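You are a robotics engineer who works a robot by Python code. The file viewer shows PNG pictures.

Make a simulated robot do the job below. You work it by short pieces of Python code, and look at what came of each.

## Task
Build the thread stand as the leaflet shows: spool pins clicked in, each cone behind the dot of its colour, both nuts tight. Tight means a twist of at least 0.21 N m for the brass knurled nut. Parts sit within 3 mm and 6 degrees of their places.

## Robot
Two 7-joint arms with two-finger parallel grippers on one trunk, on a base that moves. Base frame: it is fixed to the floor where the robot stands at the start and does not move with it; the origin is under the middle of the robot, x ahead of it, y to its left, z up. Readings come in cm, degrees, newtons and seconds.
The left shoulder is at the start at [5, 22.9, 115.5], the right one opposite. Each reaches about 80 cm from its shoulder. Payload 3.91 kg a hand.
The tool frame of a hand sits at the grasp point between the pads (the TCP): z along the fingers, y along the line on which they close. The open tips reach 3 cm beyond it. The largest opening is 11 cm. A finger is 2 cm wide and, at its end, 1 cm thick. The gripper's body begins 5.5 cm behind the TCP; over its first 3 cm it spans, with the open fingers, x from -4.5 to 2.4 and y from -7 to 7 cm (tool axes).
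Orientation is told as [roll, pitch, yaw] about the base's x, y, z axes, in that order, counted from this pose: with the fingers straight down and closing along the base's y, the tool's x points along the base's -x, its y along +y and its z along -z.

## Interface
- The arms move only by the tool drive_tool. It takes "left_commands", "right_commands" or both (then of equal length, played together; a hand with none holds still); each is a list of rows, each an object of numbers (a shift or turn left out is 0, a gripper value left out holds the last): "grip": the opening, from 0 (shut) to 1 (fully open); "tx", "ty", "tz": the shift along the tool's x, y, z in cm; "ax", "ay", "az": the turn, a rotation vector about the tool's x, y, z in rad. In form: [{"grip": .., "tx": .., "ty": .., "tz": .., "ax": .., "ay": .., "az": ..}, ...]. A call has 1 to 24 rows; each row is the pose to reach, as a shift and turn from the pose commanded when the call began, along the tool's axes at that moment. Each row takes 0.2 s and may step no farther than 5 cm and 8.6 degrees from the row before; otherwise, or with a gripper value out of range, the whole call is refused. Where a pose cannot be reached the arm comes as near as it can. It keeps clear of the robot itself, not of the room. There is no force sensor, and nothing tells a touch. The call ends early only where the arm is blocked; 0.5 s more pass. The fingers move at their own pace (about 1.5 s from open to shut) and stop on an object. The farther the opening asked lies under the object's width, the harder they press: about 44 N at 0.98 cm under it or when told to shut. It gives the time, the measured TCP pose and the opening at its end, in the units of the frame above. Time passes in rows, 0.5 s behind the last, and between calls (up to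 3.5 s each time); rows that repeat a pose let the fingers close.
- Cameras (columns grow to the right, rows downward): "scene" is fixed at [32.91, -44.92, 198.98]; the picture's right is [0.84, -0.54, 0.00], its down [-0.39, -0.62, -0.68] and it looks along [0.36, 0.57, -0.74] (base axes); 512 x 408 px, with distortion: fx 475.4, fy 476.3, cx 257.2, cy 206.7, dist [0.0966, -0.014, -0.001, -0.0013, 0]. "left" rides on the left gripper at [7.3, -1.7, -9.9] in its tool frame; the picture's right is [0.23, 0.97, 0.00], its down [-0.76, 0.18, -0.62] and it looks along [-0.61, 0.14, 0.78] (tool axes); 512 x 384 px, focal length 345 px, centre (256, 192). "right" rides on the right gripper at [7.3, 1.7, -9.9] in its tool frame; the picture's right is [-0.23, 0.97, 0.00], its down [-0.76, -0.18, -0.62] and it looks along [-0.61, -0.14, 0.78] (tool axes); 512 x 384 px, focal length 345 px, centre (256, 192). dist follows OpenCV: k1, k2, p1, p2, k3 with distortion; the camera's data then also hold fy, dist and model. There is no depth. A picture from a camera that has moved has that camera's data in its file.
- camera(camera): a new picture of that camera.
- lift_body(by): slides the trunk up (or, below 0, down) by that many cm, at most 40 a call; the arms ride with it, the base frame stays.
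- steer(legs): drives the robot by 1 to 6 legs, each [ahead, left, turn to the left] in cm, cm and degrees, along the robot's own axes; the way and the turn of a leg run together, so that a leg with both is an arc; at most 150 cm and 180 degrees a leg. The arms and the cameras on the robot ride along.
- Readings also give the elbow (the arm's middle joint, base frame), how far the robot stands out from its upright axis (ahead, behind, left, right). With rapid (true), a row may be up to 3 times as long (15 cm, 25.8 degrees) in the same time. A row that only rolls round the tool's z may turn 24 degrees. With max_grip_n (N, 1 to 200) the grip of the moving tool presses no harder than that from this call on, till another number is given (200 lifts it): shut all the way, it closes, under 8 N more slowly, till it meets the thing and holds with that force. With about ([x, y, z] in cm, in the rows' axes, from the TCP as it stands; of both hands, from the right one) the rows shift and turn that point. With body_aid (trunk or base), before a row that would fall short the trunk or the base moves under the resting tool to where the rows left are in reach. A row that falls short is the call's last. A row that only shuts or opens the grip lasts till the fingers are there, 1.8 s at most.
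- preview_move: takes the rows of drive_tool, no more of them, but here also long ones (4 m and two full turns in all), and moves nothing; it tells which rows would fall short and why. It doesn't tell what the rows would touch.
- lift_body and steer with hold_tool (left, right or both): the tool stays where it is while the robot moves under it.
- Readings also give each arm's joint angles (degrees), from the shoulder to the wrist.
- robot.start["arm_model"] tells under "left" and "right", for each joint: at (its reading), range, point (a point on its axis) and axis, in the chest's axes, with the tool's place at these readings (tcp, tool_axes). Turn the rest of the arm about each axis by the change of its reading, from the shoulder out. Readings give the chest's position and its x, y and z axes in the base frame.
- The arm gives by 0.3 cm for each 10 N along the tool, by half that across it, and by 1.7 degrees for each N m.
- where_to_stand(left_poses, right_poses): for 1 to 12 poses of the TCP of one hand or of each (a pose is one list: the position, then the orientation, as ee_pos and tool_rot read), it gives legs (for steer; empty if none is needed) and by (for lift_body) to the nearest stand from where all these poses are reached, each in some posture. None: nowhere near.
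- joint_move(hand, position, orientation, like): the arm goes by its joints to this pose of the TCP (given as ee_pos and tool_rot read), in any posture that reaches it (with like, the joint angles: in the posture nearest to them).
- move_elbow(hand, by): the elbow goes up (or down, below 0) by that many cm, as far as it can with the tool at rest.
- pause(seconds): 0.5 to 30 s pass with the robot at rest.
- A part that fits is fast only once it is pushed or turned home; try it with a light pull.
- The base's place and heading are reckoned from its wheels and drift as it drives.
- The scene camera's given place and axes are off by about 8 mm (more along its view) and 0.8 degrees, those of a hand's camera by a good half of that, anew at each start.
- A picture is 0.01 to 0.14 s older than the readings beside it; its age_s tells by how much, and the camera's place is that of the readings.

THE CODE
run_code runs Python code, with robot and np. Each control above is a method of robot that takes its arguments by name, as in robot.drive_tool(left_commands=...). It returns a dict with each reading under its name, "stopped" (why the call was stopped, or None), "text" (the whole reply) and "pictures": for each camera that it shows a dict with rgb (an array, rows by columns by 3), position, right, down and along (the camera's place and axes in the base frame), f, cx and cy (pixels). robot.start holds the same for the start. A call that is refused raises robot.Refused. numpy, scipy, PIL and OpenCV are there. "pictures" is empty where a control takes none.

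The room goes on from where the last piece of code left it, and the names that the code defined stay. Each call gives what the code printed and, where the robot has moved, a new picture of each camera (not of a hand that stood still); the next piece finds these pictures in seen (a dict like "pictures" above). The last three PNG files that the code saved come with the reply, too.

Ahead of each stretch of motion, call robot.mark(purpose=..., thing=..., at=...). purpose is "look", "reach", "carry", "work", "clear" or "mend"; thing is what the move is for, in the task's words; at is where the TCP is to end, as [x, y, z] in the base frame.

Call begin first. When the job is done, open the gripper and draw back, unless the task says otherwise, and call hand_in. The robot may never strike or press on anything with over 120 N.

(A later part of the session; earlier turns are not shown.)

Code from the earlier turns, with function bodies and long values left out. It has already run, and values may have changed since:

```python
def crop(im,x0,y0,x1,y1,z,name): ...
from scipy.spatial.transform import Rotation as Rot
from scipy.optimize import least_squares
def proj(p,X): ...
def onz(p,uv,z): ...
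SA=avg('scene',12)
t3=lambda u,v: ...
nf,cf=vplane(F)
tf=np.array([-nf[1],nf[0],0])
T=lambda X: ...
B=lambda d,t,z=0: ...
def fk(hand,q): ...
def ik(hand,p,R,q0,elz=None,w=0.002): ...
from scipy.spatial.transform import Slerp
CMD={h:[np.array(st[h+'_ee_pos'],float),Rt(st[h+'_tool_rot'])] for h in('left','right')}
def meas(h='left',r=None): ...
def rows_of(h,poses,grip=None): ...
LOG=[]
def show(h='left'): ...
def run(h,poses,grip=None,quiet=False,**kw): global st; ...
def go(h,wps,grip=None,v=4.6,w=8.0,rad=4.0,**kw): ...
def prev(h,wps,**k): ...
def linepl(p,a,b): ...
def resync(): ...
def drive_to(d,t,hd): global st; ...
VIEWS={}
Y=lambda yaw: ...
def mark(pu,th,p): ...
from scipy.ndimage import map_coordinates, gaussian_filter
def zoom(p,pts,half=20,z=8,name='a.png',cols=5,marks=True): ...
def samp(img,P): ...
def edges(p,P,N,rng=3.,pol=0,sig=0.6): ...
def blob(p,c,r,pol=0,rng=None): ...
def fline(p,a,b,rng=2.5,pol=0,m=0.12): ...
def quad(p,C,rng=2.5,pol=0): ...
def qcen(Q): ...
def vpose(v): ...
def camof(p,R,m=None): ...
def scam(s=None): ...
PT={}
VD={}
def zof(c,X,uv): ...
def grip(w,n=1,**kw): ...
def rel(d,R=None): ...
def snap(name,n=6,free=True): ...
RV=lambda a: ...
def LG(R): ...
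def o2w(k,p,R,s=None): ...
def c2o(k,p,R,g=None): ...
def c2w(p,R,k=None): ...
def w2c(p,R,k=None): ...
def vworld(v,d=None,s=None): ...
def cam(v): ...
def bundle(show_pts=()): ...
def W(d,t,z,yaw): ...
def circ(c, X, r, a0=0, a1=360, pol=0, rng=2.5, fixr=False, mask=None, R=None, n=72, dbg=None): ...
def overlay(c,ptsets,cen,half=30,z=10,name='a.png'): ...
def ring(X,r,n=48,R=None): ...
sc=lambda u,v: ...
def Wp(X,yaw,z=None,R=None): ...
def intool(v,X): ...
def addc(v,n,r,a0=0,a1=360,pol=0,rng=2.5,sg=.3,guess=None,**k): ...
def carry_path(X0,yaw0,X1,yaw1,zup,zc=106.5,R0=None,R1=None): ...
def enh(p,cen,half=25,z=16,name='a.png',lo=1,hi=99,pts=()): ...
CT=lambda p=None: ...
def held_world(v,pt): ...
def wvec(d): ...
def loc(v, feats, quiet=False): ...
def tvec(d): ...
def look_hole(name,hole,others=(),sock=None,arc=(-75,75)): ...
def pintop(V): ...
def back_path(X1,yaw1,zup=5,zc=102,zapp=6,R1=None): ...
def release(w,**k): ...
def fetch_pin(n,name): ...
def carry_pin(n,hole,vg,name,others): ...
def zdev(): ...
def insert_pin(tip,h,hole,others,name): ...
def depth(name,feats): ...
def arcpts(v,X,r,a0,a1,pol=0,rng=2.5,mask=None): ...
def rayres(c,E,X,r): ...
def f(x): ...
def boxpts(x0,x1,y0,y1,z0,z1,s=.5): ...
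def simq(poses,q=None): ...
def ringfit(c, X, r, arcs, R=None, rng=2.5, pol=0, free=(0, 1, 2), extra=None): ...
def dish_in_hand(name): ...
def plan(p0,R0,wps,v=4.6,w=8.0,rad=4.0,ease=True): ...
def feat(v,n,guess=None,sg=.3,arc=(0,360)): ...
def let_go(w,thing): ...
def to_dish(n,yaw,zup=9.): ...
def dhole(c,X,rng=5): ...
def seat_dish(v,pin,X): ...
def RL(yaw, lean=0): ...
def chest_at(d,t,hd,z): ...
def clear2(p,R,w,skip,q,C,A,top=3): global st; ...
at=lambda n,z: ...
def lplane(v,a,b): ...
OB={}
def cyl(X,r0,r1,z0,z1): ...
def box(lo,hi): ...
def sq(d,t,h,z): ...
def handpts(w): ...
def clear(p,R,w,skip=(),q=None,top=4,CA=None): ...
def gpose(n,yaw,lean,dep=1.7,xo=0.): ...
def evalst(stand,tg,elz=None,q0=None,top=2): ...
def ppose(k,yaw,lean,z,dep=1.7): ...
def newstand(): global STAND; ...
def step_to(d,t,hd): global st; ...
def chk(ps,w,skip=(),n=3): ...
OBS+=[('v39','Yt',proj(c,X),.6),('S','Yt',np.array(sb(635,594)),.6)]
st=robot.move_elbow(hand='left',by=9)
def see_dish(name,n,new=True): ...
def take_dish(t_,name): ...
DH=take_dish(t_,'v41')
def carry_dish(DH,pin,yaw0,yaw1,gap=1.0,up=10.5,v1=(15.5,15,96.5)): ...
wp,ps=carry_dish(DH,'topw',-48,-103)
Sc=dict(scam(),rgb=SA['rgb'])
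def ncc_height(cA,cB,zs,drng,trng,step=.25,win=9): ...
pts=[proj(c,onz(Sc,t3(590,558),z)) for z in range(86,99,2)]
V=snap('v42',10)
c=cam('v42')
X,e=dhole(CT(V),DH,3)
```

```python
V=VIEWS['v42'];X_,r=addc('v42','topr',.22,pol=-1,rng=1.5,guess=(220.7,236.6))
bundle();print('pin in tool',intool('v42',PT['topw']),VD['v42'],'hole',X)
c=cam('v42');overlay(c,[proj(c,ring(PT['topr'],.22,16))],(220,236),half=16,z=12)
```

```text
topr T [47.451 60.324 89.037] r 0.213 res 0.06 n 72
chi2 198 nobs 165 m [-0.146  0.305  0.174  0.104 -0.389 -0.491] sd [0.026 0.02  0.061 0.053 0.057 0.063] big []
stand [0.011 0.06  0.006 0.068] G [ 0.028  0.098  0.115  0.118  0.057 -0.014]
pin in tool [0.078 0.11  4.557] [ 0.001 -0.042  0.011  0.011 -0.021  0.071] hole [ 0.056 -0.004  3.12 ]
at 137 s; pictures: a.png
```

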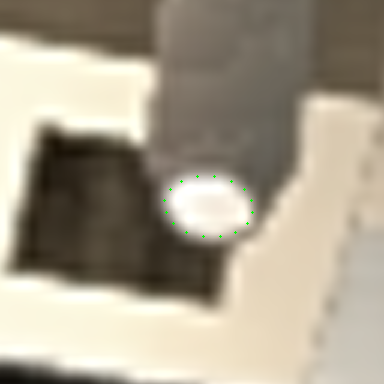

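```python
seat_dish('v42','topw',X)
V=snap('v43',free=False)
for yaw in(-50,-60,-70,-80):print(yaw,clear(at('D4',83.8),Y(yaw),8.8,['dish4','floor']))
p,R=c2w(*CMD['left'])
wp=[w2c(p+[0,0,9],R),W(35,48,100.5,-90),W(20,28,100.5,-70),W(18.5,13,98,-62),Wp(at('D4',95),-62)]
ps=plan(*CMD['left'],wp,v=4.95,w=8.3,rad=6);Q=chk(ps,9,n=6)
```

```text
left t 139.1 pos [98.23 86.75 85.05] rpy [-0.1, 0.0, -92.9] w 7.21 dev [-0.079  0.118  0.322] q [ 103.  122. -113.   66.   89.  -76.  -92.] elbT [ 20.  72. 111.] stop None
zdev 0.07161030481513819
-50 [(1.6, 'fing', 'bar'), (4.2, 'fing', 'ins2'), (5.9, 'body', 'ins2'), (6.6, 'body', 'bar')]
-60 [(1.2, 'fing', 'bar'), (5.2, 'fing', 'ins2'), (6.5, 'body', 'ins2'), (6.6, 'body', 'bar')]
-70 [(0.9, 'fing', 'bar'), (5.8, 'cam', 'postL'), (5.9, 'fing', 'ins2'), (6.6, 'body', 'bar')]
-80 [(0.9, 'fing', 'bar'), (4.4, 'cam', 'postL'), (6.6, 'body', 'bar'), (6.7, 'fing', 'ins2')]
21 rows; end q [ 88.  39. -89.  73.  88. -89.  37.] min room [((1.2, 'body', 'postL'), 15), ((1.4, 'body', 'postL'), 16), ((3.1, 'body', 'postL'), 17), ((3.8, 'body', 'postL'), 14), ((3.8, 'fing', 'cloth'), 13), ((4.2, 'fing', 'cloth'), 7)]
at 139 s; pictures: scene, left
```

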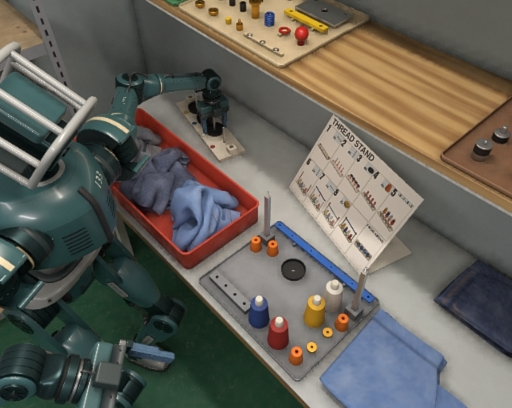

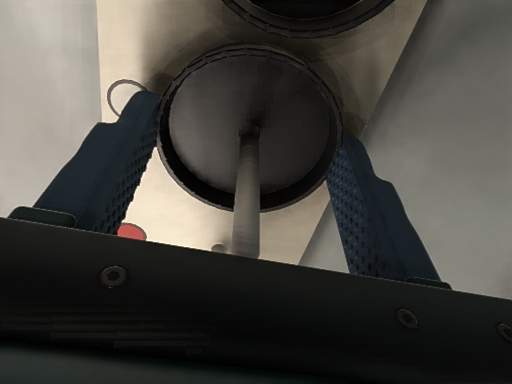

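```python
wp=[w2c(p+[0,0,9],R),W(33,48,100.5,-88),W(15,25,100.5,-62),W(15,9,98,-50),Wp(at('D4',95),-50)]
ps=plan(*CMD['left'],wp,v=4.95,w=8.3,rad=7);Q=chk(ps,9,n=4)
let_go(8.8,'dish')
mark('reach','dish',at('D4',86.3));run('left',ps,9.0)
dn=plan(*CMD['left'],[Wp(at('D4',83.8),-50)],v=3);chk(dn,9,['dish4'],n=3)
V=snap('v44')
```

```text
22 rows; end q [ 88.  39. -89.  73.  88. -89.  49.] min room [((4.0, 'fing', 'cloth'), 6), ((4.0, 'fing', 'cloth'), 7), ((4.2, 'fing', 'cloth'), 13), ((4.4, 'fing', 'cloth'), 8)]
left t 144.7 pos [86.68 17.62 95.02] rpy [-0.3, 0.0, -39.9] w 8.97 dev [0.108 0.021 0.146] q [ 88.  39. -89.  74.  88. -89.  49.] elbT [ 28.  32. 114.] stop None
6 rows; end q [ 78.  36. -92.  68.  84. -77.  48.] min room [((-1.6, 'fore', 'postL'), 5), ((-1.3, 'fore', 'postL'), 4), ((-0.4, 'fore', 'postL'), 3)]
at 145 s; pictures: scene, left
```

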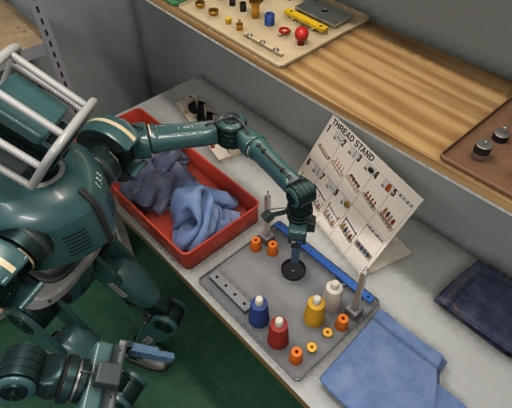

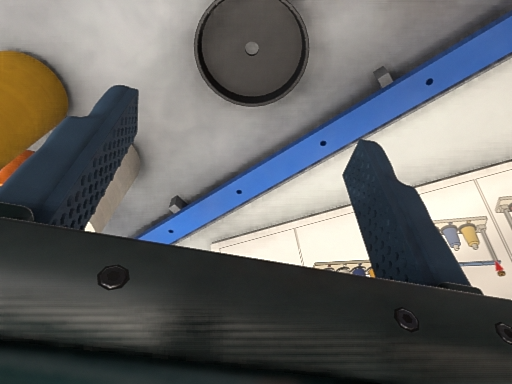

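```python
V=VIEWS['v44'];c=cam('v44')
X,e=dhole(c,PT['D4'],5);OBS.append(('v44','D4',proj(c,X),.3))
for n,uv,r in[('b1',(429.7,82),3.6),('b2',(323,143.3),2.9),('b3',(239,192),2.3),('b4',(171,231.3),1.9)]:OBS.append(('v44',n,blob(V,uv,r,1,1.5)[0],.35))
bundle(['D4','b1','b4'])
C,A=np.array(st['chest position']),np.array(st['chest axes']).T;p,R=CMD['left']
for ez in(123,126,128):
    q,e=ik('left',A.T@(p-C),A.T@R,np.array(st['left_joint angles']),elz=ez-C[2],w=.001);Q=simq(dn,q)
    print(ez,q.round(0),T(C+A@fk('left',q)[2][3]).round(0),clear(p,R,9,['floor'],q,1),Q[-1].round(0),[x for x in clear(*dn[-1],9,['floor','dish4'],Q[-1],4) if x[1]=='fore'])
```

```text
chi2 207 nobs 170 m [-0.153  0.306  0.179  0.115 -0.377 -0.505] sd [0.025 0.02  0.06  0.052 0.057 0.062] big []
stand [0.022 0.061 0.006 0.078] G [ 0.056  0.102  0.15   0.087  0.079 -0.008]
D4 [25.364  2.063 80.66 ] [0.073 0.05  0.096]
b1 [33.596 10.601 82.39 ] [0.077 0.054 0.101]
b4 [ 33.542 -13.361  82.389] [0.107 0.082 0.101]
123 [ 109.   33. -127.   74.  114.  -71.   46.] [ 27.  31. 123.] [(7.3, 'body', 'postL')] [  97.   30. -129.   68.  111.  -60.   46.] [(1.9, 'fore', 'postL')]
126 [ 116.   28. -140.   74.  126.  -64.   42.] [ 25.  30. 126.] [(6.7, 'upper', 'shelf')] [ 102.   25. -142.   68.  123.  -54.   42.] [(3.0, 'fore', 'postL')]
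128 [ 118.   26. -145.   74.  130.  -62.   40.] [ 24.  29. 127.] [(6.8, 'upper', 'shelf')] [ 103.   24. -145.   68.  127.  -52.   40.] [(3.4, 'fore', 'postL')]
at 145 s; pictures: none, as the robot has not moved
```

```python
st=robot.move_elbow(hand='left',by=12.5);LOG.append(st);show()
ps=plan(*CMD['left'],[Wp(at('D4',86.3),-50)],v=3);Q=chk(ps+[Wp(at('D4',83.8),-50)],9,['dish4'],n=1)
fo=[x for x in clear(at('D4',83.8),Y(-50),9,['floor','dish4'],Q[-1],4) if x[1]=='fore'];print(fo)
assert not fo or fo[0][0]>2.3
run('left',ps,9.0)
t_=see_dish('v45','D4')
print(clear(*meas(),9,['floor','dish4'],np.array(st['left_joint angles']),4))
```

```text
left t 146.4 pos [86.63 17.6  95.  ] rpy [-0.3, -0.1, -39.8] w 8.97 dev [0.058 0.001 0.126] q [ 117.   27. -144.   74.  129.  -62.   40.] elbT [ 24.  29. 127.] stop None
5 rows; end q [ 103.   24. -145.   68.  127.  -52.   40.] min room [((1.6, 'fing', 'bar'), 4)]
[(3.4, 'fore', 'postL')]
left t 147.8 pos [86.59 17.68 86.14] rpy [0.0, 0.1, -39.8] w 8.97 dev [ 0.112  0.093 -0.005] q [ 100.   31. -130.   70.  112.  -62.   45.] elbT [ 26.  29. 119.] stop None
[25.402  2.131 80.68 ] 0.08344508004168574 [ 0.044 -0.003  5.55 ]
[(2.1, 'fing', 'bar'), (3.7, 'fore', 'postL'), (4.6, 'fing', 'ins2'), (7.2, 'body', 'postL')]
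at 148 s; pictures: scene, left, a.png
```

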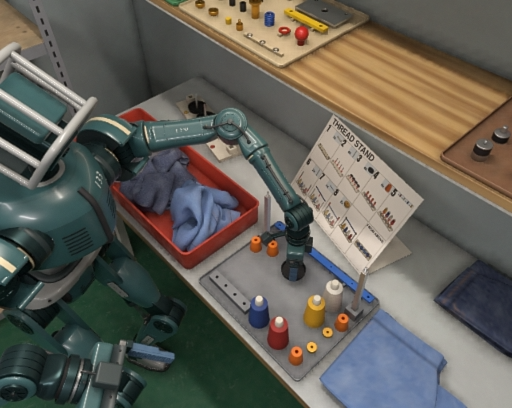

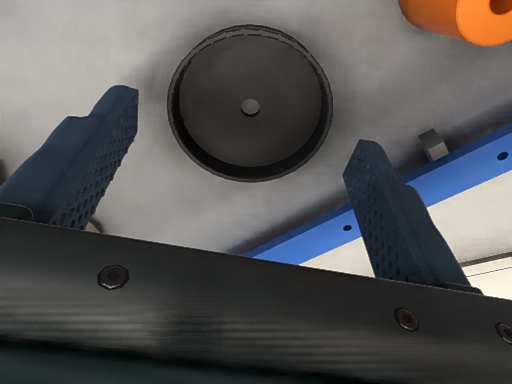

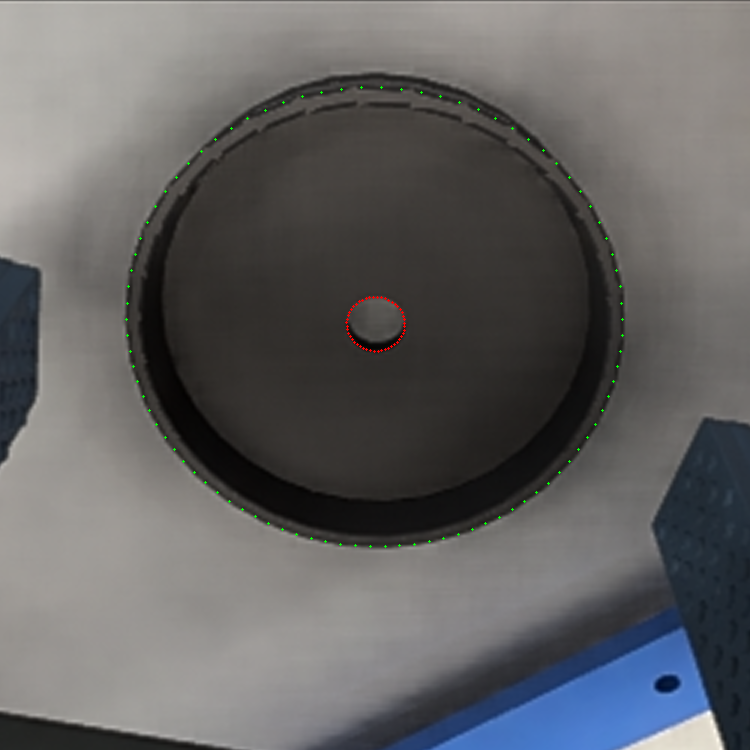

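```python
DH=take_dish(t_,'v46');OB.pop('dish4')
tgt=PT['topr']+[0,0,1.33]-Y(-103)@DH;b=T(tgt)
wp=[rel([0,0,11]),W(15,8,96,-50),W(15,25,99.5,-62),W(33,44,100,-92),Wp(tgt+[0,0,4.5],-103),Wp(tgt,-103)]
ps=plan(*CMD['left'],wp,v=4.95,w=8.3,rad=7);Q=chk(ps,7.5,n=6)
C,A=np.array(st['chest position']),np.array(st['chest axes']).T;print([T(C+A@fk('left',q)[2][3]).round(0) for q in Q[4:14]])
```

```text
left t 150.0 pos [86.46 17.71 83.78] rpy [-0.1, 0.0, -39.8] w 7.19 dev [0.018 0.097 0.065] q [  94.   32. -124.   68.  107.  -62.   46.] elbT [ 26.  28. 116.] stop None
in hand [-0.01   0.005  3.12 ] 0.10689961969450207
21 rows; end q [ 119.  124. -102.   85.   73. -100.  -78.] min room [((2.7, 'fing', 'bar'), 0), ((3.3, 'fing', 'cloth'), 8), ((3.4, 'upper', 'strip'), 6), ((3.5, 'fing', 'cloth'), 9), ((3.6, 'fing', 'cloth'), 10), ((3.7, 'fing', 'cloth'), 11)]
[array([ 28.,  34., 125.]), array([ 29.,  37., 125.]), array([ 30.,  41., 125.]), array([ 31.,  46., 124.]), array([ 32.,  52., 121.]), array([ 31.,  58., 117.]), array([ 28.,  62., 112.]), array([ 26.,  65., 109.]), array([ 23.,  67., 107.]), array([ 22.,  69., 107.])]
at 150 s; pictures: scene, left
```

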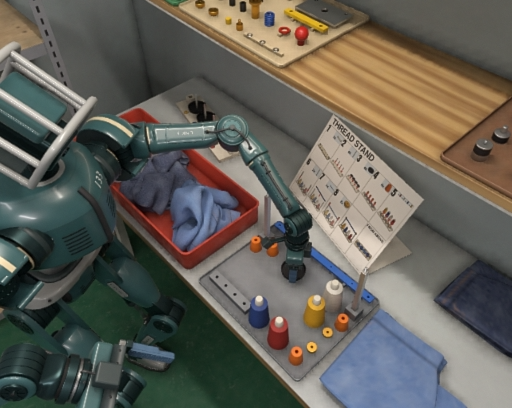

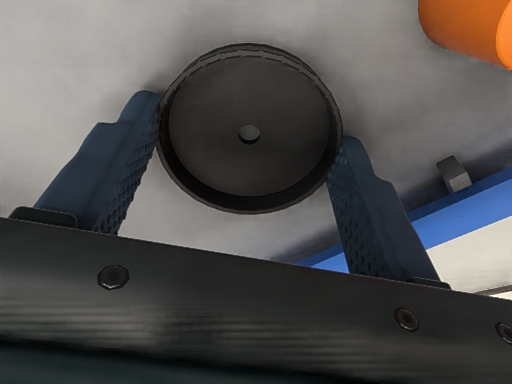

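```python
mark('carry','dish',wp[-1][0]);run('left',ps,0)
V=snap('v47',10);c=cam('v47');print([(n,proj(c,PT[n])) for n in('0dr','0sock','0c3','0c4')])
crop(V['rgb'],100,0,400,270,4,'a.png')
```

```text
left t 154.7 pos [98.07 78.65 93.33] rpy [0.0, 0.1, -92.6] w 7.19 dev [ 0.196 -0.049  0.179] q [ 98. 122. -97.  85.  86. -89. -75.] elbT [ 20.  72. 113.] stop None
[('0dr', array([169.831,  42.287])), ('0sock', array([231.238, 159.011])), ('0c3', array([288.696, 176.673])), ('0c4', array([144.679, 147.568]))]
at 155 s; pictures: scene, left, a.png
```

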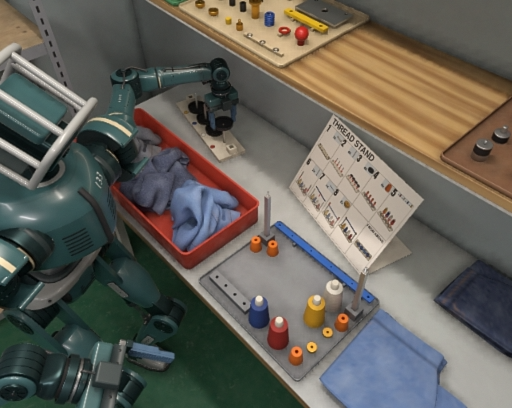

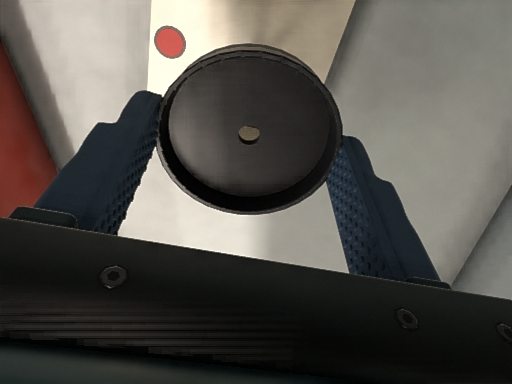

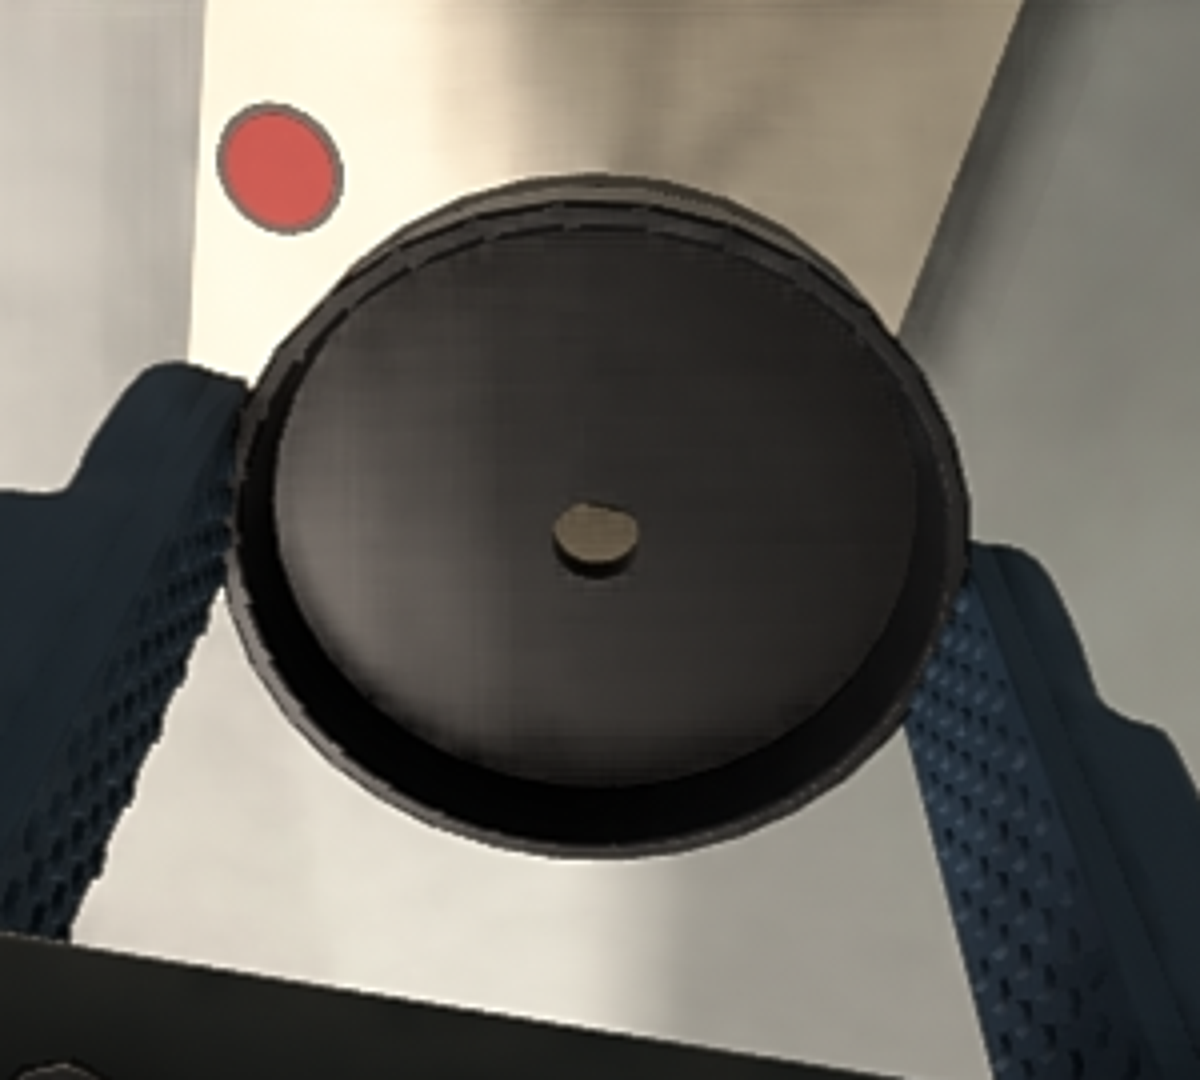

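```python
feat('v47','0dr');bundle()
X,e=dhole(CT(V),DH,3);pe=intool('v47',PT['topr']);print('dish hole',X,e,'pin in tool',pe,VD['v47'])
assert np.abs(pe-X)[:2].max()<.3
seat_dish('v47','topr',X)
V=snap('v48',free=False)
```

```text
0dr T [42.554 61.258 81.501] r 0.939 res 0.09 n 72
chi2 215 nobs 171 m [-0.155  0.306  0.181  0.114 -0.376 -0.504] sd [0.025 0.02  0.06  0.052 0.057 0.061] big []
stand [0.019 0.065 0.007 0.077] G [ 0.07   0.07   0.139  0.088  0.085 -0.001]
dish hole [-0.059 -0.006  3.12 ] 0.4247212768045496 pin in tool [ 0.08  -0.026  4.422] [-0.014  0.033  0.022 -0.054 -0.001 -0.082]
left t 156.7 pos [97.96 78.8  85.01] rpy [0.0, 0.1, -92.6] w 7.19 dev [ 0.098 -0.039  0.211] q [ 103.  121. -114.   81.   85.  -76.  -76.] elbT [ 21.  71. 111.] stop None
zdev -0.002167342359484792
at 157 s; pictures: scene, left
```

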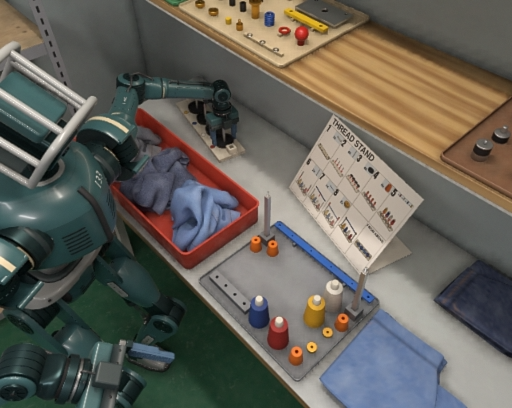

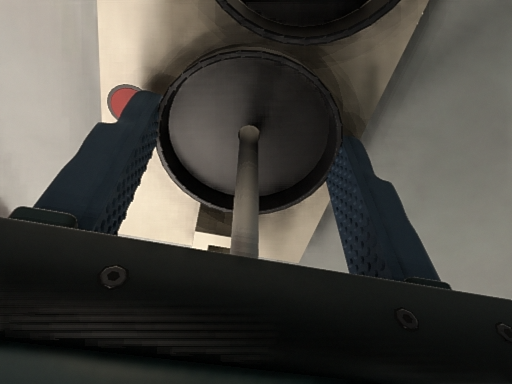

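```python
for lean in(16,18,20):
    for yaw in(-8,-12,-16):
        X,R=gpose('ins1',yaw,lean);print(lean,yaw,clear(X,R,4.0,['ins1','floor']))
X,R=gpose('ins1',-12,18);hv=X-R@[0,0,3.6]
p,R0_=c2w(*CMD['left'])
wp=[w2c(p+[0,0,9],R0_),w2c(B(33,47,100.5),RL(-62,6)),w2c(B(15,27,100.5),RL(-25,14)),w2c(X-R@[0,0,10]+B(-1,0)-B(0,0),R),w2c(hv,R)]
ps=plan(*CMD['left'],wp,v=4.8,w=8.3,rad=6);Q=chk(ps+[w2c(X,R)],4.0,['ins1'],n=7)
print(robot.preview_move(left_commands=rows_of('left',ps+[w2c(X,R)]))['text'])
```

```text
16 -8 [(1.0, 'fing', 'ins2'), (1.5, 'body', 'bin'), (1.5, 'fing', 'blockL'), (1.7, 'body', 'postL')]
16 -12 [(1.2, 'fing', 'ins2'), (1.4, 'fing', 'blockL'), (1.5, 'body', 'bin'), (1.6, 'body', 'postL')]
16 -16 [(1.2, 'fing', 'blockL'), (1.4, 'fing', 'ins2'), (1.5, 'body', 'bin'), (1.5, 'body', 'postL')]
18 -8 [(1.0, 'fing', 'ins2'), (1.3, 'body', 'bin'), (1.5, 'fing', 'blockL'), (2.0, 'body', 'postL')]
18 -12 [(1.2, 'fing', 'ins2'), (1.3, 'body', 'bin'), (1.4, 'fing', 'blockL'), (1.9, 'body', 'postL')]
18 -16 [(1.2, 'fing', 'blockL'), (1.3, 'body', 'bin'), (1.4, 'fing', 'ins2'), (1.8, 'body', 'postL')]
20 -8 [(1.1, 'fing', 'ins2'), (1.2, 'body', 'bin'), (1.5, 'fing', 'blockL'), (2.3, 'body', 'postL')]
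20 -12 [(1.2, 'body', 'bin'), (1.2, 'fing', 'ins2'), (1.4, 'fing', 'blockL'), (2.3, 'body', 'postL')]
20 -16 [(1.2, 'body', 'bin'), (1.2, 'fing', 'blockL'), (1.4, 'fing', 'ins2'), (2.1, 'body', 'postL')]
20 rows; end q [  81.   57. -103.  117.   60.  -82.  118.] min room [((1.2, 'fing', 'ins2'), 19), ((2.8, 'fing', 'bin'), 17), ((2.8, 'fing', 'bin'), 18), ((2.8, 'fing', 'cloth'), 13), ((3.1, 'fing', 'bin'), 16), ((3.6, 'fing', 'bin'), 15), ((3.8, 'fing', 'cloth'), 12)]
left hand would fall short: row 11, 12, 13, 14, 15 (row 11: joint 4 at its end (1 is at the shoulder); short by 4.2 cm and 6.0 degrees; another posture of the arm reaches the last pose; with body_aid the robot looks for a place from which the rows are in reach)
at 157 s; pictures: scene
```

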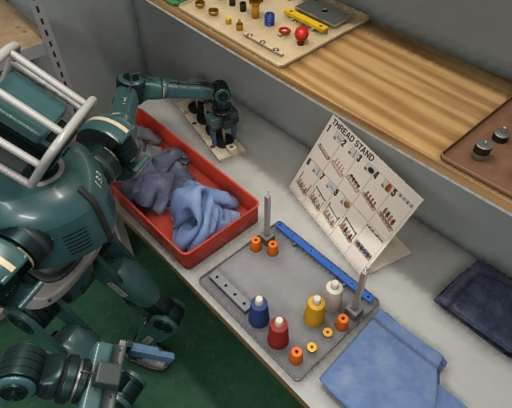

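```python
wp=[w2c(p+[0,0,9],R0_),w2c(B(34,45,100),RL(-60,0)),w2c(B(22,25,100),RL(-20,10)),w2c(X-R@[0,0,10],R),w2c(hv,R)]
ps=plan(*CMD['left'],wp,v=4.6,w=8.3,rad=6);Q=chk(ps+[w2c(X,R)],4.0,['ins1'],n=7);print(max(q[3] for q in Q))
print(robot.preview_move(left_commands=rows_of('left',ps+[w2c(X,R)]))['text'])
```

```text
20 rows; end q [  82.   57. -104.  117.   60.  -82.  118.] min room [((1.2, 'fing', 'ins2'), 19), ((2.8, 'fing', 'bin'), 17), ((2.8, 'fing', 'bin'), 18), ((3.1, 'fing', 'bin'), 16), ((3.1, 'fing', 'cloth'), 13), ((3.6, 'fing', 'bin'), 15), ((3.6, 'fing', 'cloth'), 12)]
135.32875127542863
every row is in reach
at 157 s; pictures: scene
```

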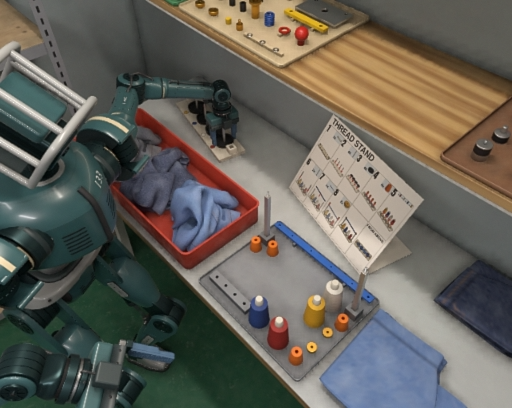

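```python
def plan(p0,R0,wps,v=4.6,w=8.0,rad=4.0,ease=True):
    P=[p0]+[np.asarray(a[0],float) for a in wps];Rs=[R0]+[a[1] for a in wps];sf=[a[2] if len(a)>2 else 1. for a in wps]
    cost=[max(np.linalg.norm(P[i+1]-P[i])/v,np.degrees(Rot.from_matrix(Rs[i].T@Rs[i+1]).magnitude())/w,1e-4)/sf[i] for i in range(len(P)-1)]
    S=np.concatenate([[0],np.cumsum(cost)]);tot=S[-1];P=np.array(P)
    sl=Slerp(S,Rot.from_matrix(np.array(Rs)))
    lin=lambda s:np.array([np.interp(s,S,P[:,k]) for k in range(3)])
    def pos(s):
        for i in range(1,len(S)-1):
            h=min(rad/v,cost[i-1]/2,cost[i]/2)
            if abs(s-S[i])<h:
                u=(s-S[i]+h)/(2*h);return (1-u)**2*lin(S[i]-h)+2*u*(1-u)*P[i]+u*u*lin(S[i]+h)
        return lin(s)
    head,tail=([.5],[.7,.4,.15]) if tot>3 else (([.6],[.35]) if tot>1 else ([],[]))
    n=max(1,int(np.ceil(tot-sum(head)-sum(tail))));wts=np.array(head+[1.]*n+tail)
    ss=np.cumsum(wts)/wts.sum()*tot
    return [(pos(s),sl(min(s,tot)).as_matrix()) for s in ss]
wp[-2]=(*wp[-2],.7);wp[-1]=(*wp[-1],.5)
ps=plan(*CMD['left'],wp,v=4.6,w=8.3,rad=6);print(len(ps))
let_go(8.8,'dish')
mark('reach','cone holder',w2c(X,R)[0]);run('left',ps,[8.8]*3+[4.1]*(len(ps)-3))
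V=snap('v49');crop(V['rgb'],50,0,450,280,3,'a.png');c=cam('v49');print(proj(c,PT['ins1']),proj(c,PT['ins2']))
```

```text
21
left t 161.9 pos [79.7  31.13 88.91] rpy [-0.1, -18.2, -1.7] w 4.15 dev [0.114 0.101 0.107] q [  85.   58. -101.  121.   64.  -87.  119.] elbT [ 32.  42. 113.] stop None
[247.197 124.308] [162.066 153.706]
at 162 s; pictures: scene, left, a.png
```

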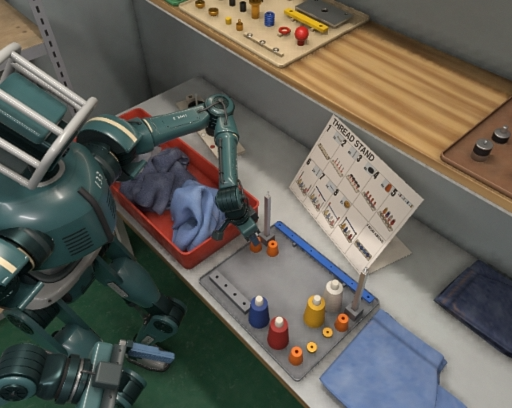

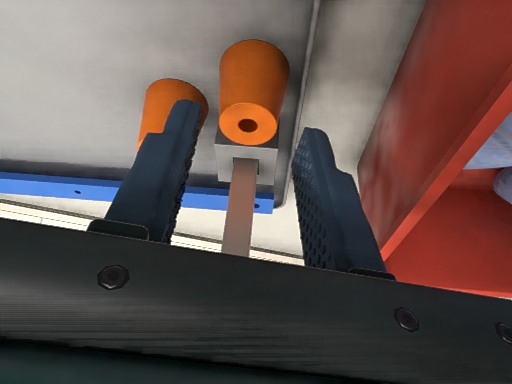

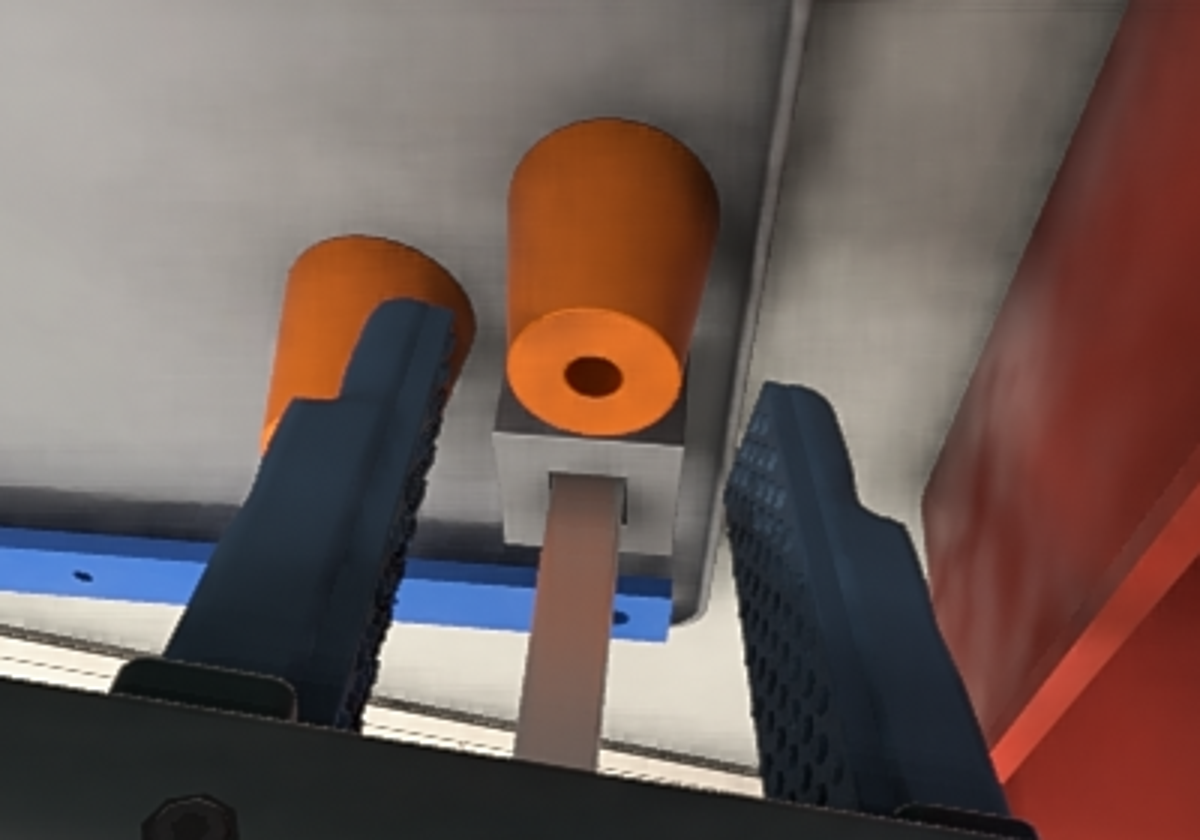

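```python
addc('v49','ins1',.46,pol=1,rng=3);OBS.append(('v49','barL',blob(V,(257,206),2.2,1,1.5)[0],.5));OBS.append(('v49','b1',blob(V,(77.7,192),2.2,1,1.5)[0],.5))
bundle(['ins1','barL'])
c=cam('v49');a=circ(c,PT['ins1'],1.37,120,240,rng=2);b=circ(c,at('ins1',80.36),1.88,-75,75,rng=3);print(T(a[0]),a[1:],T(b[0]),b[1:])
print('block',[T(onz(c,(50+u/3,v/3),83.2)) for u,v in((494,431),(684,446),(670,555),(505,544))],[T(onz(c,(50+u/3,v/3),83.2)) for u,v in((549,472),(626,478))])
def hold_in(v,n,dep=1.7):
    t_=intool(v,at(n,PT[n][2]-dep))-[0,0,3.0];return t_
t_=hold_in('v49','ins1');print(t_)
d=tvec(t_);lat=tvec([t_[0],t_[1],0]);ax_=tvec([0,0,t_[2]])
run('left',[rel(lat+ax_*f) for f in(.35,.7,.93,1)],4.1,quiet=True)
grip(0,max_grip_n=20)
V=snap('v50',free=False);crop(V['rgb'],50,0,450,280,3,'a.png')
```

```text
ins1 T [23.057 16.085 84.362] r 0.458 res 0.06 n 72
chi2 770 nobs 174 m [-0.15   0.312  0.185  0.131 -0.395 -0.508] sd [0.023 0.019 0.057 0.051 0.056 0.06 ] big [('v49', 'b1', array([99.9,  6.8]))]
stand [ 0.041  0.043 -0.002  0.103] G [0.069 0.074 0.119 0.082 0.053 0.003]
ins1 [22.928 16.091 84.493] [0.059 0.041 0.076]
barL [33.609 16.511 82.418] [0.09  0.055 0.084]
[22.934 16.095 84.493] (np.float64(1.3754850999906192), np.float64(0.06679097801584385), np.int64(69)) [23.071 16.081 80.36 ] (np.float64(1.895127802995279), np.float64(0.06978029807056023), np.int64(72))
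block [array([25.886, 14.094, 83.2  ]), array([25.923, 17.67 , 83.2  ]), array([29.534, 17.625, 83.2  ]), array([29.586, 14.029, 83.2  ])] [array([26.988, 15.091, 83.2  ]), array([27.   , 16.608, 83.2  ])]
[0.025 0.018 3.452]
left t 164.2 pos [80.65 31.09 85.6 ] rpy [-0.1, -18.2, -1.7] w 3.05 dev [0.017 0.082 0.086] q [  83.   58. -105.  117.   60.  -82.  119.] elbT [ 32.  42. 112.] stop None
at 164 s; pictures: scene, left, a.png
```

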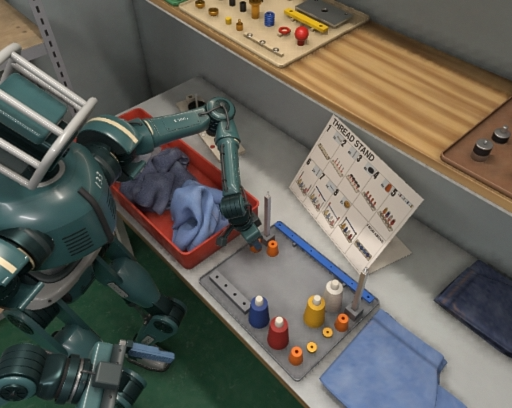

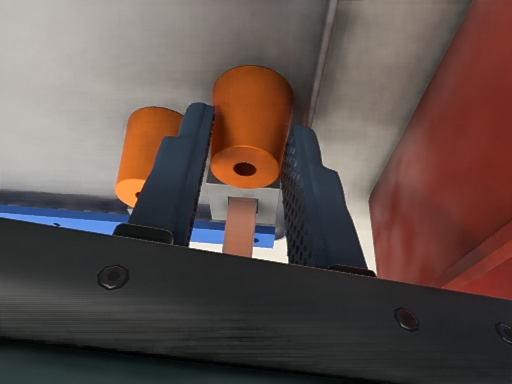

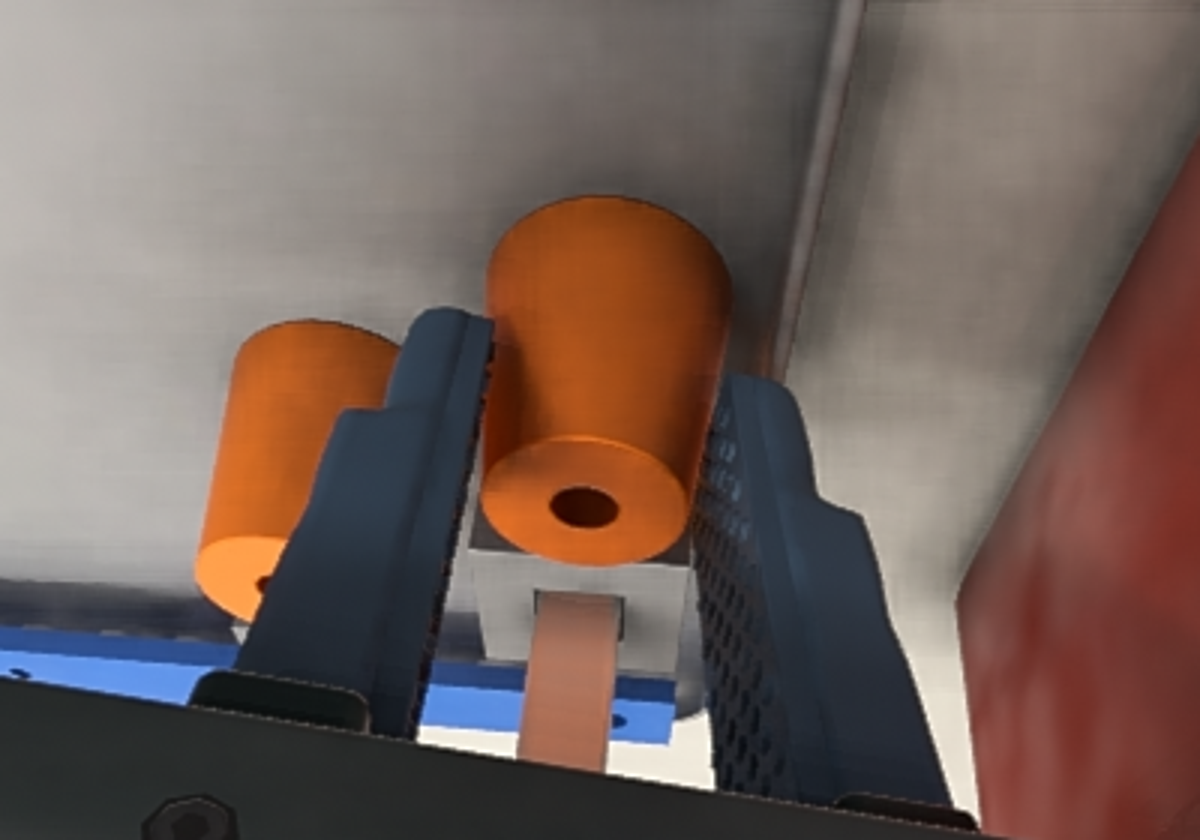

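```python
OBS[:]=[(o[0],'b2',o[2],o[3]) if (o[0]=='v49' and o[1]=='b1') else o for o in OBS];bundle(['ins1','ins2','barL'])
def revfit(c,X,R,rings,prior=(.3,.3,.3,3,3),rng=3.,dbg=None):
    # rings: (z along the part's up axis, radius, a0, a1, polarity); R: part axes (z up) in c's frame
    X=np.array(X,float);e=R.T@(c['position']-X);e[2]=0;e/=np.linalg.norm(e);e2=np.array([-e[1],e[0],0])
    L=[];Tg=[];Cc=[];PL=[]
    for z,r,a0,a1,pol in rings:
        th=np.radians(np.arange(a0,a1,3. if r>1 else 8.));U=np.cos(th)[:,None]*e+np.sin(th)[:,None]*e2
        L.append(r*U+[0,0,z]);Tg.append(-np.sin(th)[:,None]*e+np.cos(th)[:,None]*e2);Cc.append(np.tile([0,0,z],(len(th),1)));PL+=[pol]*len(th)
    L,Tg,Cc,PL=np.vstack(L),np.vstack(Tg),np.vstack(Cc),np.array(PL);k=np.zeros(5)
    pr=lambda k,Q:proj(c,X+k[:3]+Q@(R@RV([k[3],k[4],0])).T)
    for it in range(5):
        P=pr(k,L);Tn=pr(k,L+1e-3*Tg)-P;N=np.stack([Tn[:,1],-Tn[:,0]],1);N/=np.linalg.norm(N,axis=1)[:,None];N*=np.sign(((P-pr(k,Cc))*N).sum(1))[:,None]
        E=P.copy();g=np.zeros(len(P))
        for pol in set(PL):
            m=PL==pol;E[m],g[m]=edges(c,P[m],N[m],rng if it<3 else 1.5,pol)
        ok=g>3
        s=least_squares(lambda k:np.concatenate([((pr(k,L)-E)*N).sum(1)[ok]/.5,k/np.array(prior)]),k,loss='soft_l1',f_scale=.5);k=s.x
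    if dbg is not None:dbg+=[E[ok],pr(k,L)]
    return X+k[:3],R@RV([k[3],k[4],0]),k,np.median(np.abs(s.fun[:-5]))*.5
HR=[(0,.46,0,360,1),(0,1.375,130,230,0),(-4.0,1.9,-70,70,0)]
p,R=vworld('v50');dbg=[]
Xt,Rh,k,e=revfit(CT(VIEWS['v50']),R.T@(PT['ins1']-p),R.T,HR,prior=(.2,.2,.2,2,2),dbg=dbg);print(Xt,k,e,'bottom',Xt-4*Rh[:,2])
overlay(CT(VIEWS['v50']),dbg,(250,128),half=70,z=5)
OB.pop('ins1')
for k_ in'ybwr':OB['pin'+k_]=cyl(PT['0h'+k_],.4,.4,80,89);OB['pd'+k_]=cyl(PT['0h'+k_],3.75,3.75,80,82.9)
HB=Xt-4*Rh[:,2];Rp=RL(30,18);tgt=PT['topy']+[0,0,1.2]-Rp@HB
wp=[w2c(p-R@[0,0,7],R),w2c(B(21,24,98),RL(-5,18)),w2c(B(31,36,100.5),RL(5,18)),w2c(tgt+B(-9,-12,7)-B(0,0),Rp),w2c(tgt+[0,0,4.5],Rp),w2c(tgt,Rp)]
ps=plan(*CMD['left'],wp,v=4.8,w=8.3,rad=6);Q=chk(ps,3.1,n=6);print(max(q[3] for q in Q))
print(robot.preview_move(left_commands=rows_of('left',ps[:23]+[(ps[-1][0]-[0,0,8.3],ps[-1][1])]))['text'])
```

```text
chi2 222 nobs 174 m [-0.146  0.308  0.152  0.114 -0.373 -0.492] sd [0.023 0.019 0.056 0.05  0.056 0.059] big []
stand [-0.002  0.047  0.004  0.062] G [0.07  0.074 0.129 0.076 0.056 0.004]
ins1 [22.963 16.055 84.412] [0.058 0.041 0.074]
ins2 [25.642 11.42  84.41 ] [0.062 0.049 0.076]
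barL [33.613 16.476 82.393] [0.084 0.054 0.079]
[-0.704  0.013  1.521] [-0.048  0.013  0.037 -0.07   0.503] 0.1045075030526213 bottom [0.573 0.016 5.311]
21 rows; end q [103. 128. -89.  55.  70. -78.  22.] min room [((1.8, 'fing', 'cloth'), 3), ((2.5, 'fing', 'cloth'), 4), ((2.5, 'fing', 'ins2'), 0), ((3.1, 'fing', 'bin'), 1), ((3.3, 'fing', 'bin'), 2), ((3.3, 'fing', 'cloth'), 5)]
138.22949065320802
every row is in reach
at 164 s; pictures: scene, a.png
```

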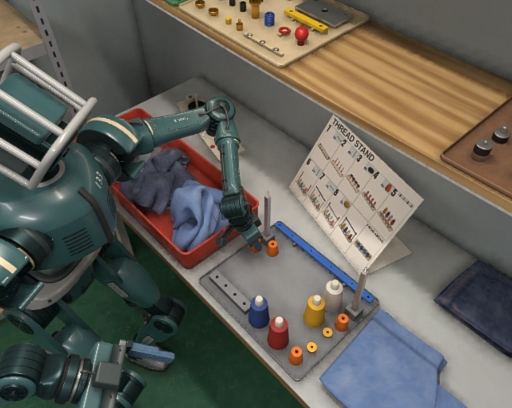

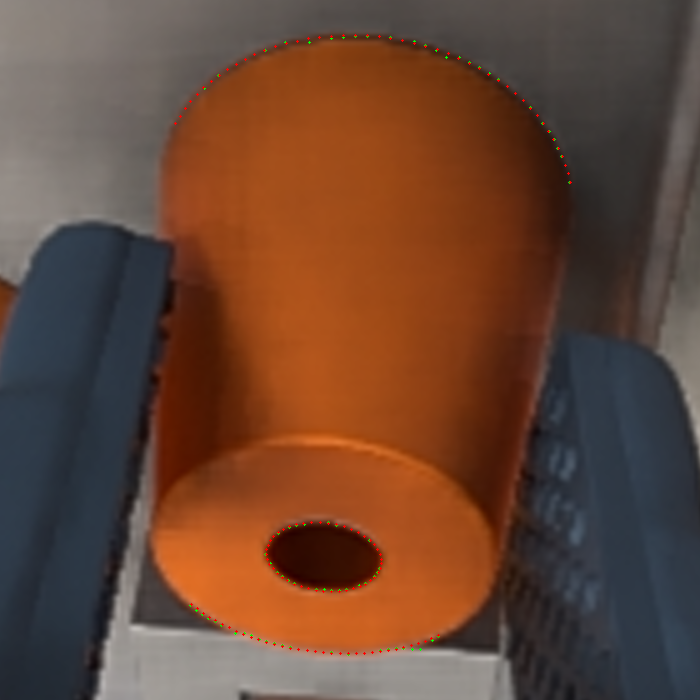

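```python
def chk(ps,w,skip=(),n=3,held=None):
    Q=simq(ps);cs=[]
    for i,((p,R),q) in enumerate(zip(ps,Q)):
        pw,Rw=c2w(p,R);c_=clear(pw,Rw,w,list(skip)+['floor'],q,1)[0]
        if held is not None:
            P=pw+held@Rw.T;Tt=np.stack([P@nf-cf,P@tf,P[:,2]],1)
            c_=min([c_]+[(round(float(f(P,Tt).min()),1),'held',k) for k,f in OB.items() if k not in list(skip)+['floor'] and k[:-2] not in skip])
        cs.append((c_,i))
    print(len(ps),'rows; end q',Q[-1].round(0),'maxj4 %.0f'%max(q[3] for q in Q),'min room',sorted(cs)[:n]);return Q
held=ring(HB,1.9,16,Rh)
wp=[w2c(p-R@[0,0,10.5],R),w2c(B(22,24,100.5),RL(-5,18)),w2c(B(32,37,101.5),RL(5,18)),w2c(tgt+B(-9,-12,6)-B(0,0),Rp),w2c(tgt+[0,0,4.],Rp),w2c(tgt,Rp)]
ps=plan(*CMD['left'],wp,v=4.8,w=8.3,rad=6);Q=chk(ps,3.1,n=6,held=held)
txt=robot.preview_move(left_commands=rows_of('left',ps))['text'];print(txt);assert 'every row' in txt
mark('carry','cone holder',wp[-1][0]);run('left',ps,0)
V=snap('v51',10);crop(V['rgb'],0,0,512,290,3,'a.png');c=cam('v51');print([(n,proj(c,PT[n]).round(0)) for n in('topy','topb','0dy','0db','0sockL')])
```

```text
22 rows; end q [104. 128. -88.  55.  69. -79.  22.] maxj4 137 min room [((1.5, 'held', 'blockL'), 0), ((1.9, 'held', 'piny'), 21), ((2.4, 'held', 'cloth'), 4), ((2.4, 'held', 'piny'), 20), ((2.6, 'held', 'cloth'), 5), ((2.9, 'held', 'cloth'), 6)]
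every row is in reach
left t 168.9 pos [ 98.14 102.08  95.43] rpy [-0.1, -18.4, 40.3] w 3.05 dev [-0.078  0.109  0.267] q [103. 129. -88.  56.  70. -78.  22.] elbT [ 17.  74. 111.] stop None
[('topy', array([254.,  83.])), ('topb', array([118., -87.])), ('0dy', array([344., -49.])), ('0db', array([ 261., -255.])), ('0sockL', array([309.,  92.]))]
at 169 s; pictures: scene, left, a.png
```

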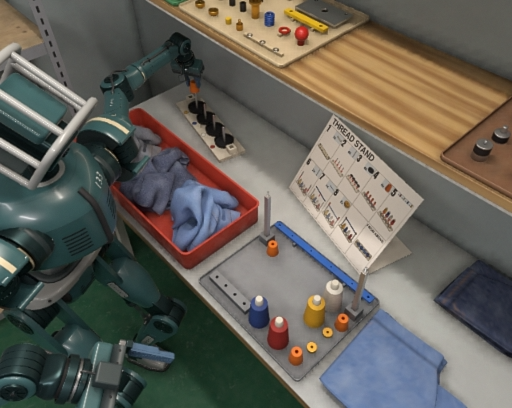

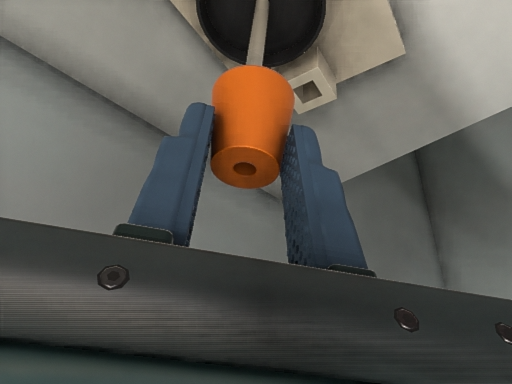

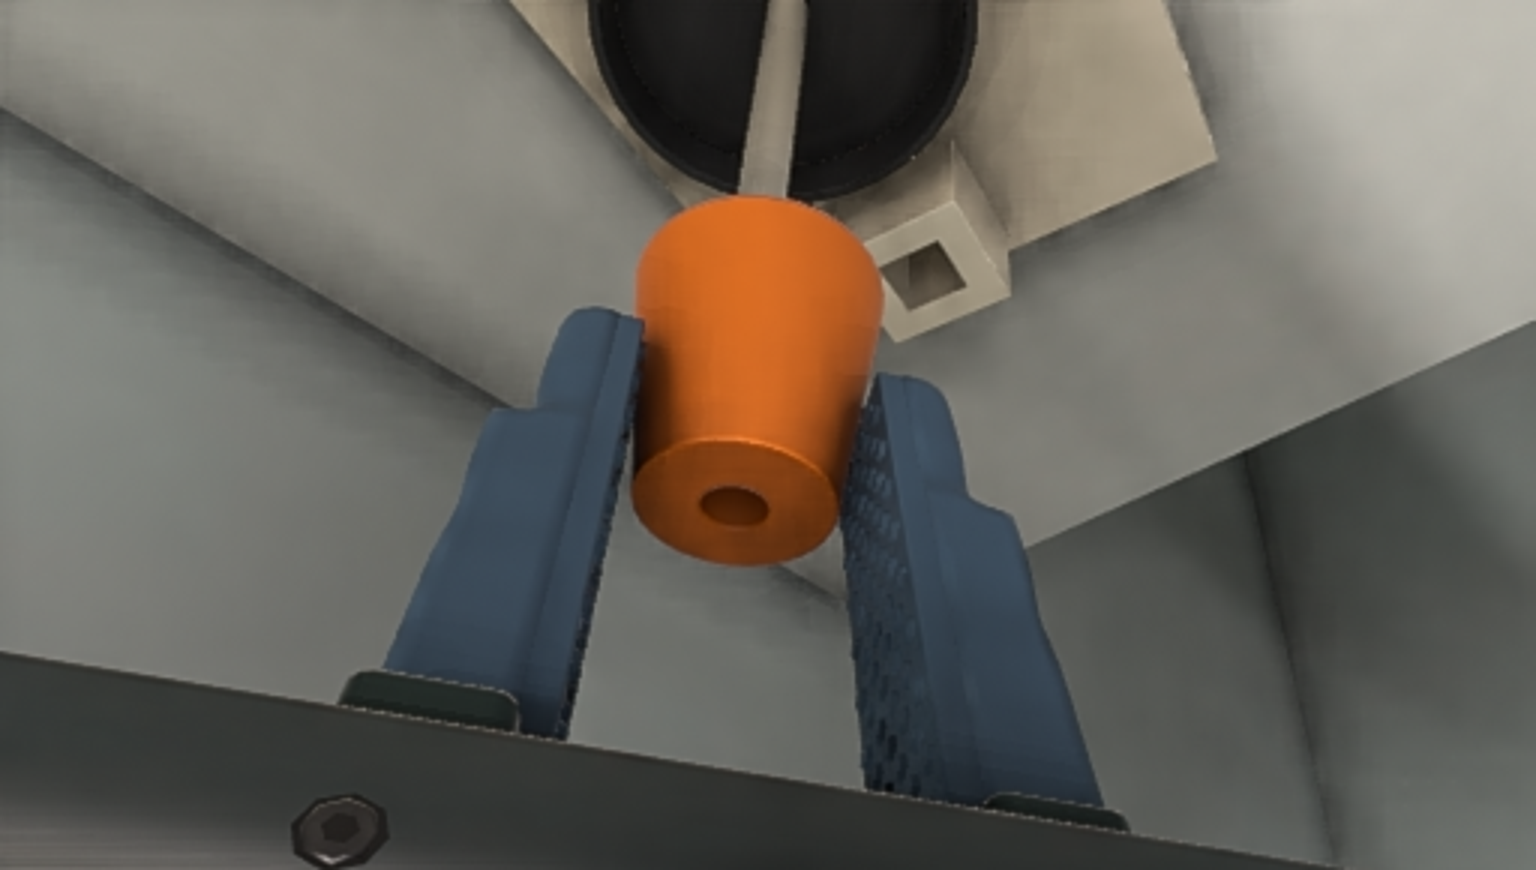

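```python
feat('v51','0sockL');bundle()
def shaft_off(v,k,z0,z1,r=.4,rng=3):
    # sideways offset (cm, along the picture's right) of a vertical shaft from the map
    c=cam(v);zs=np.linspace(z0,z1,30);Ax=np.array([at(k,z) for z in zs]);e=c['position']-Ax[0];e[2]=0;e/=np.linalg.norm(e);s_=np.array([-e[1],e[0],0])
    if s_@c['right']<0:s_=-s_
    out=[]
    for sg in(-1,1):
        P=proj(c,Ax+sg*r*s_);N=proj(c,Ax+sg*(r+.1)*s_)-P;sc_=np.linalg.norm(N,axis=1)*10;N/=np.linalg.norm(N,axis=1)[:,None]
        E,g=edges(c,P,N,rng);ok=(g>0)&(P[:,1]>2);out.append(np.median((((E-P)*N).sum(1)/sc_)[ok])*sg)
    return np.mean(out),(out[1]-out[0])/2+r,s_
so=shaft_off('v51','0hy',82.5,86);print(so)
ct=CT(V);Xt2,Rh2,k,e=revfit(ct,Xt,Rh,HR,prior=(.1,.1,.1,2,2));print(k,e);HB=Xt2-4*Rh2[:,2]
p,R=vworld('v51');print('axis in world',R@Rh2[:,2]);e_=PT['topy']-(p+R@HB);print('err world',e_,'tool',R.T@[e_[0],e_[1],0])
c=cam('v51');a=ringfit(c,at('0hy',82.78),3.72,[(80,140),(215,280)],free=(0,1),rng=2,pol=1);print('dish rim',a[0]-PT['0hy'],a[2])
```

```text
0sockL [54.179 89.223 83.701]
chi2 234 nobs 175 m [-0.143  0.31   0.141  0.101 -0.372 -0.471] sd [0.023 0.019 0.053 0.05  0.056 0.057] big []
stand [0.015 0.039 0.001 0.087] G [0.067 0.062 0.117 0.095 0.014 0.032]
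(np.float64(-0.054038548773909165), np.float64(0.4069450667704881), array([-0.734,  0.679, -0.   ]))
[ 0.003  0.001  0.005  0.088 -0.252] 0.11829584509362455
axis in world [0.003 0.    1.   ]
err world [ 0.131 -0.025 -1.236] tool [-0.079 -0.103  0.026]
dish rim [ 0.114 -0.021  1.248] 0.30182697128096514
at 169 s; pictures: none, as the robot has not moved
```

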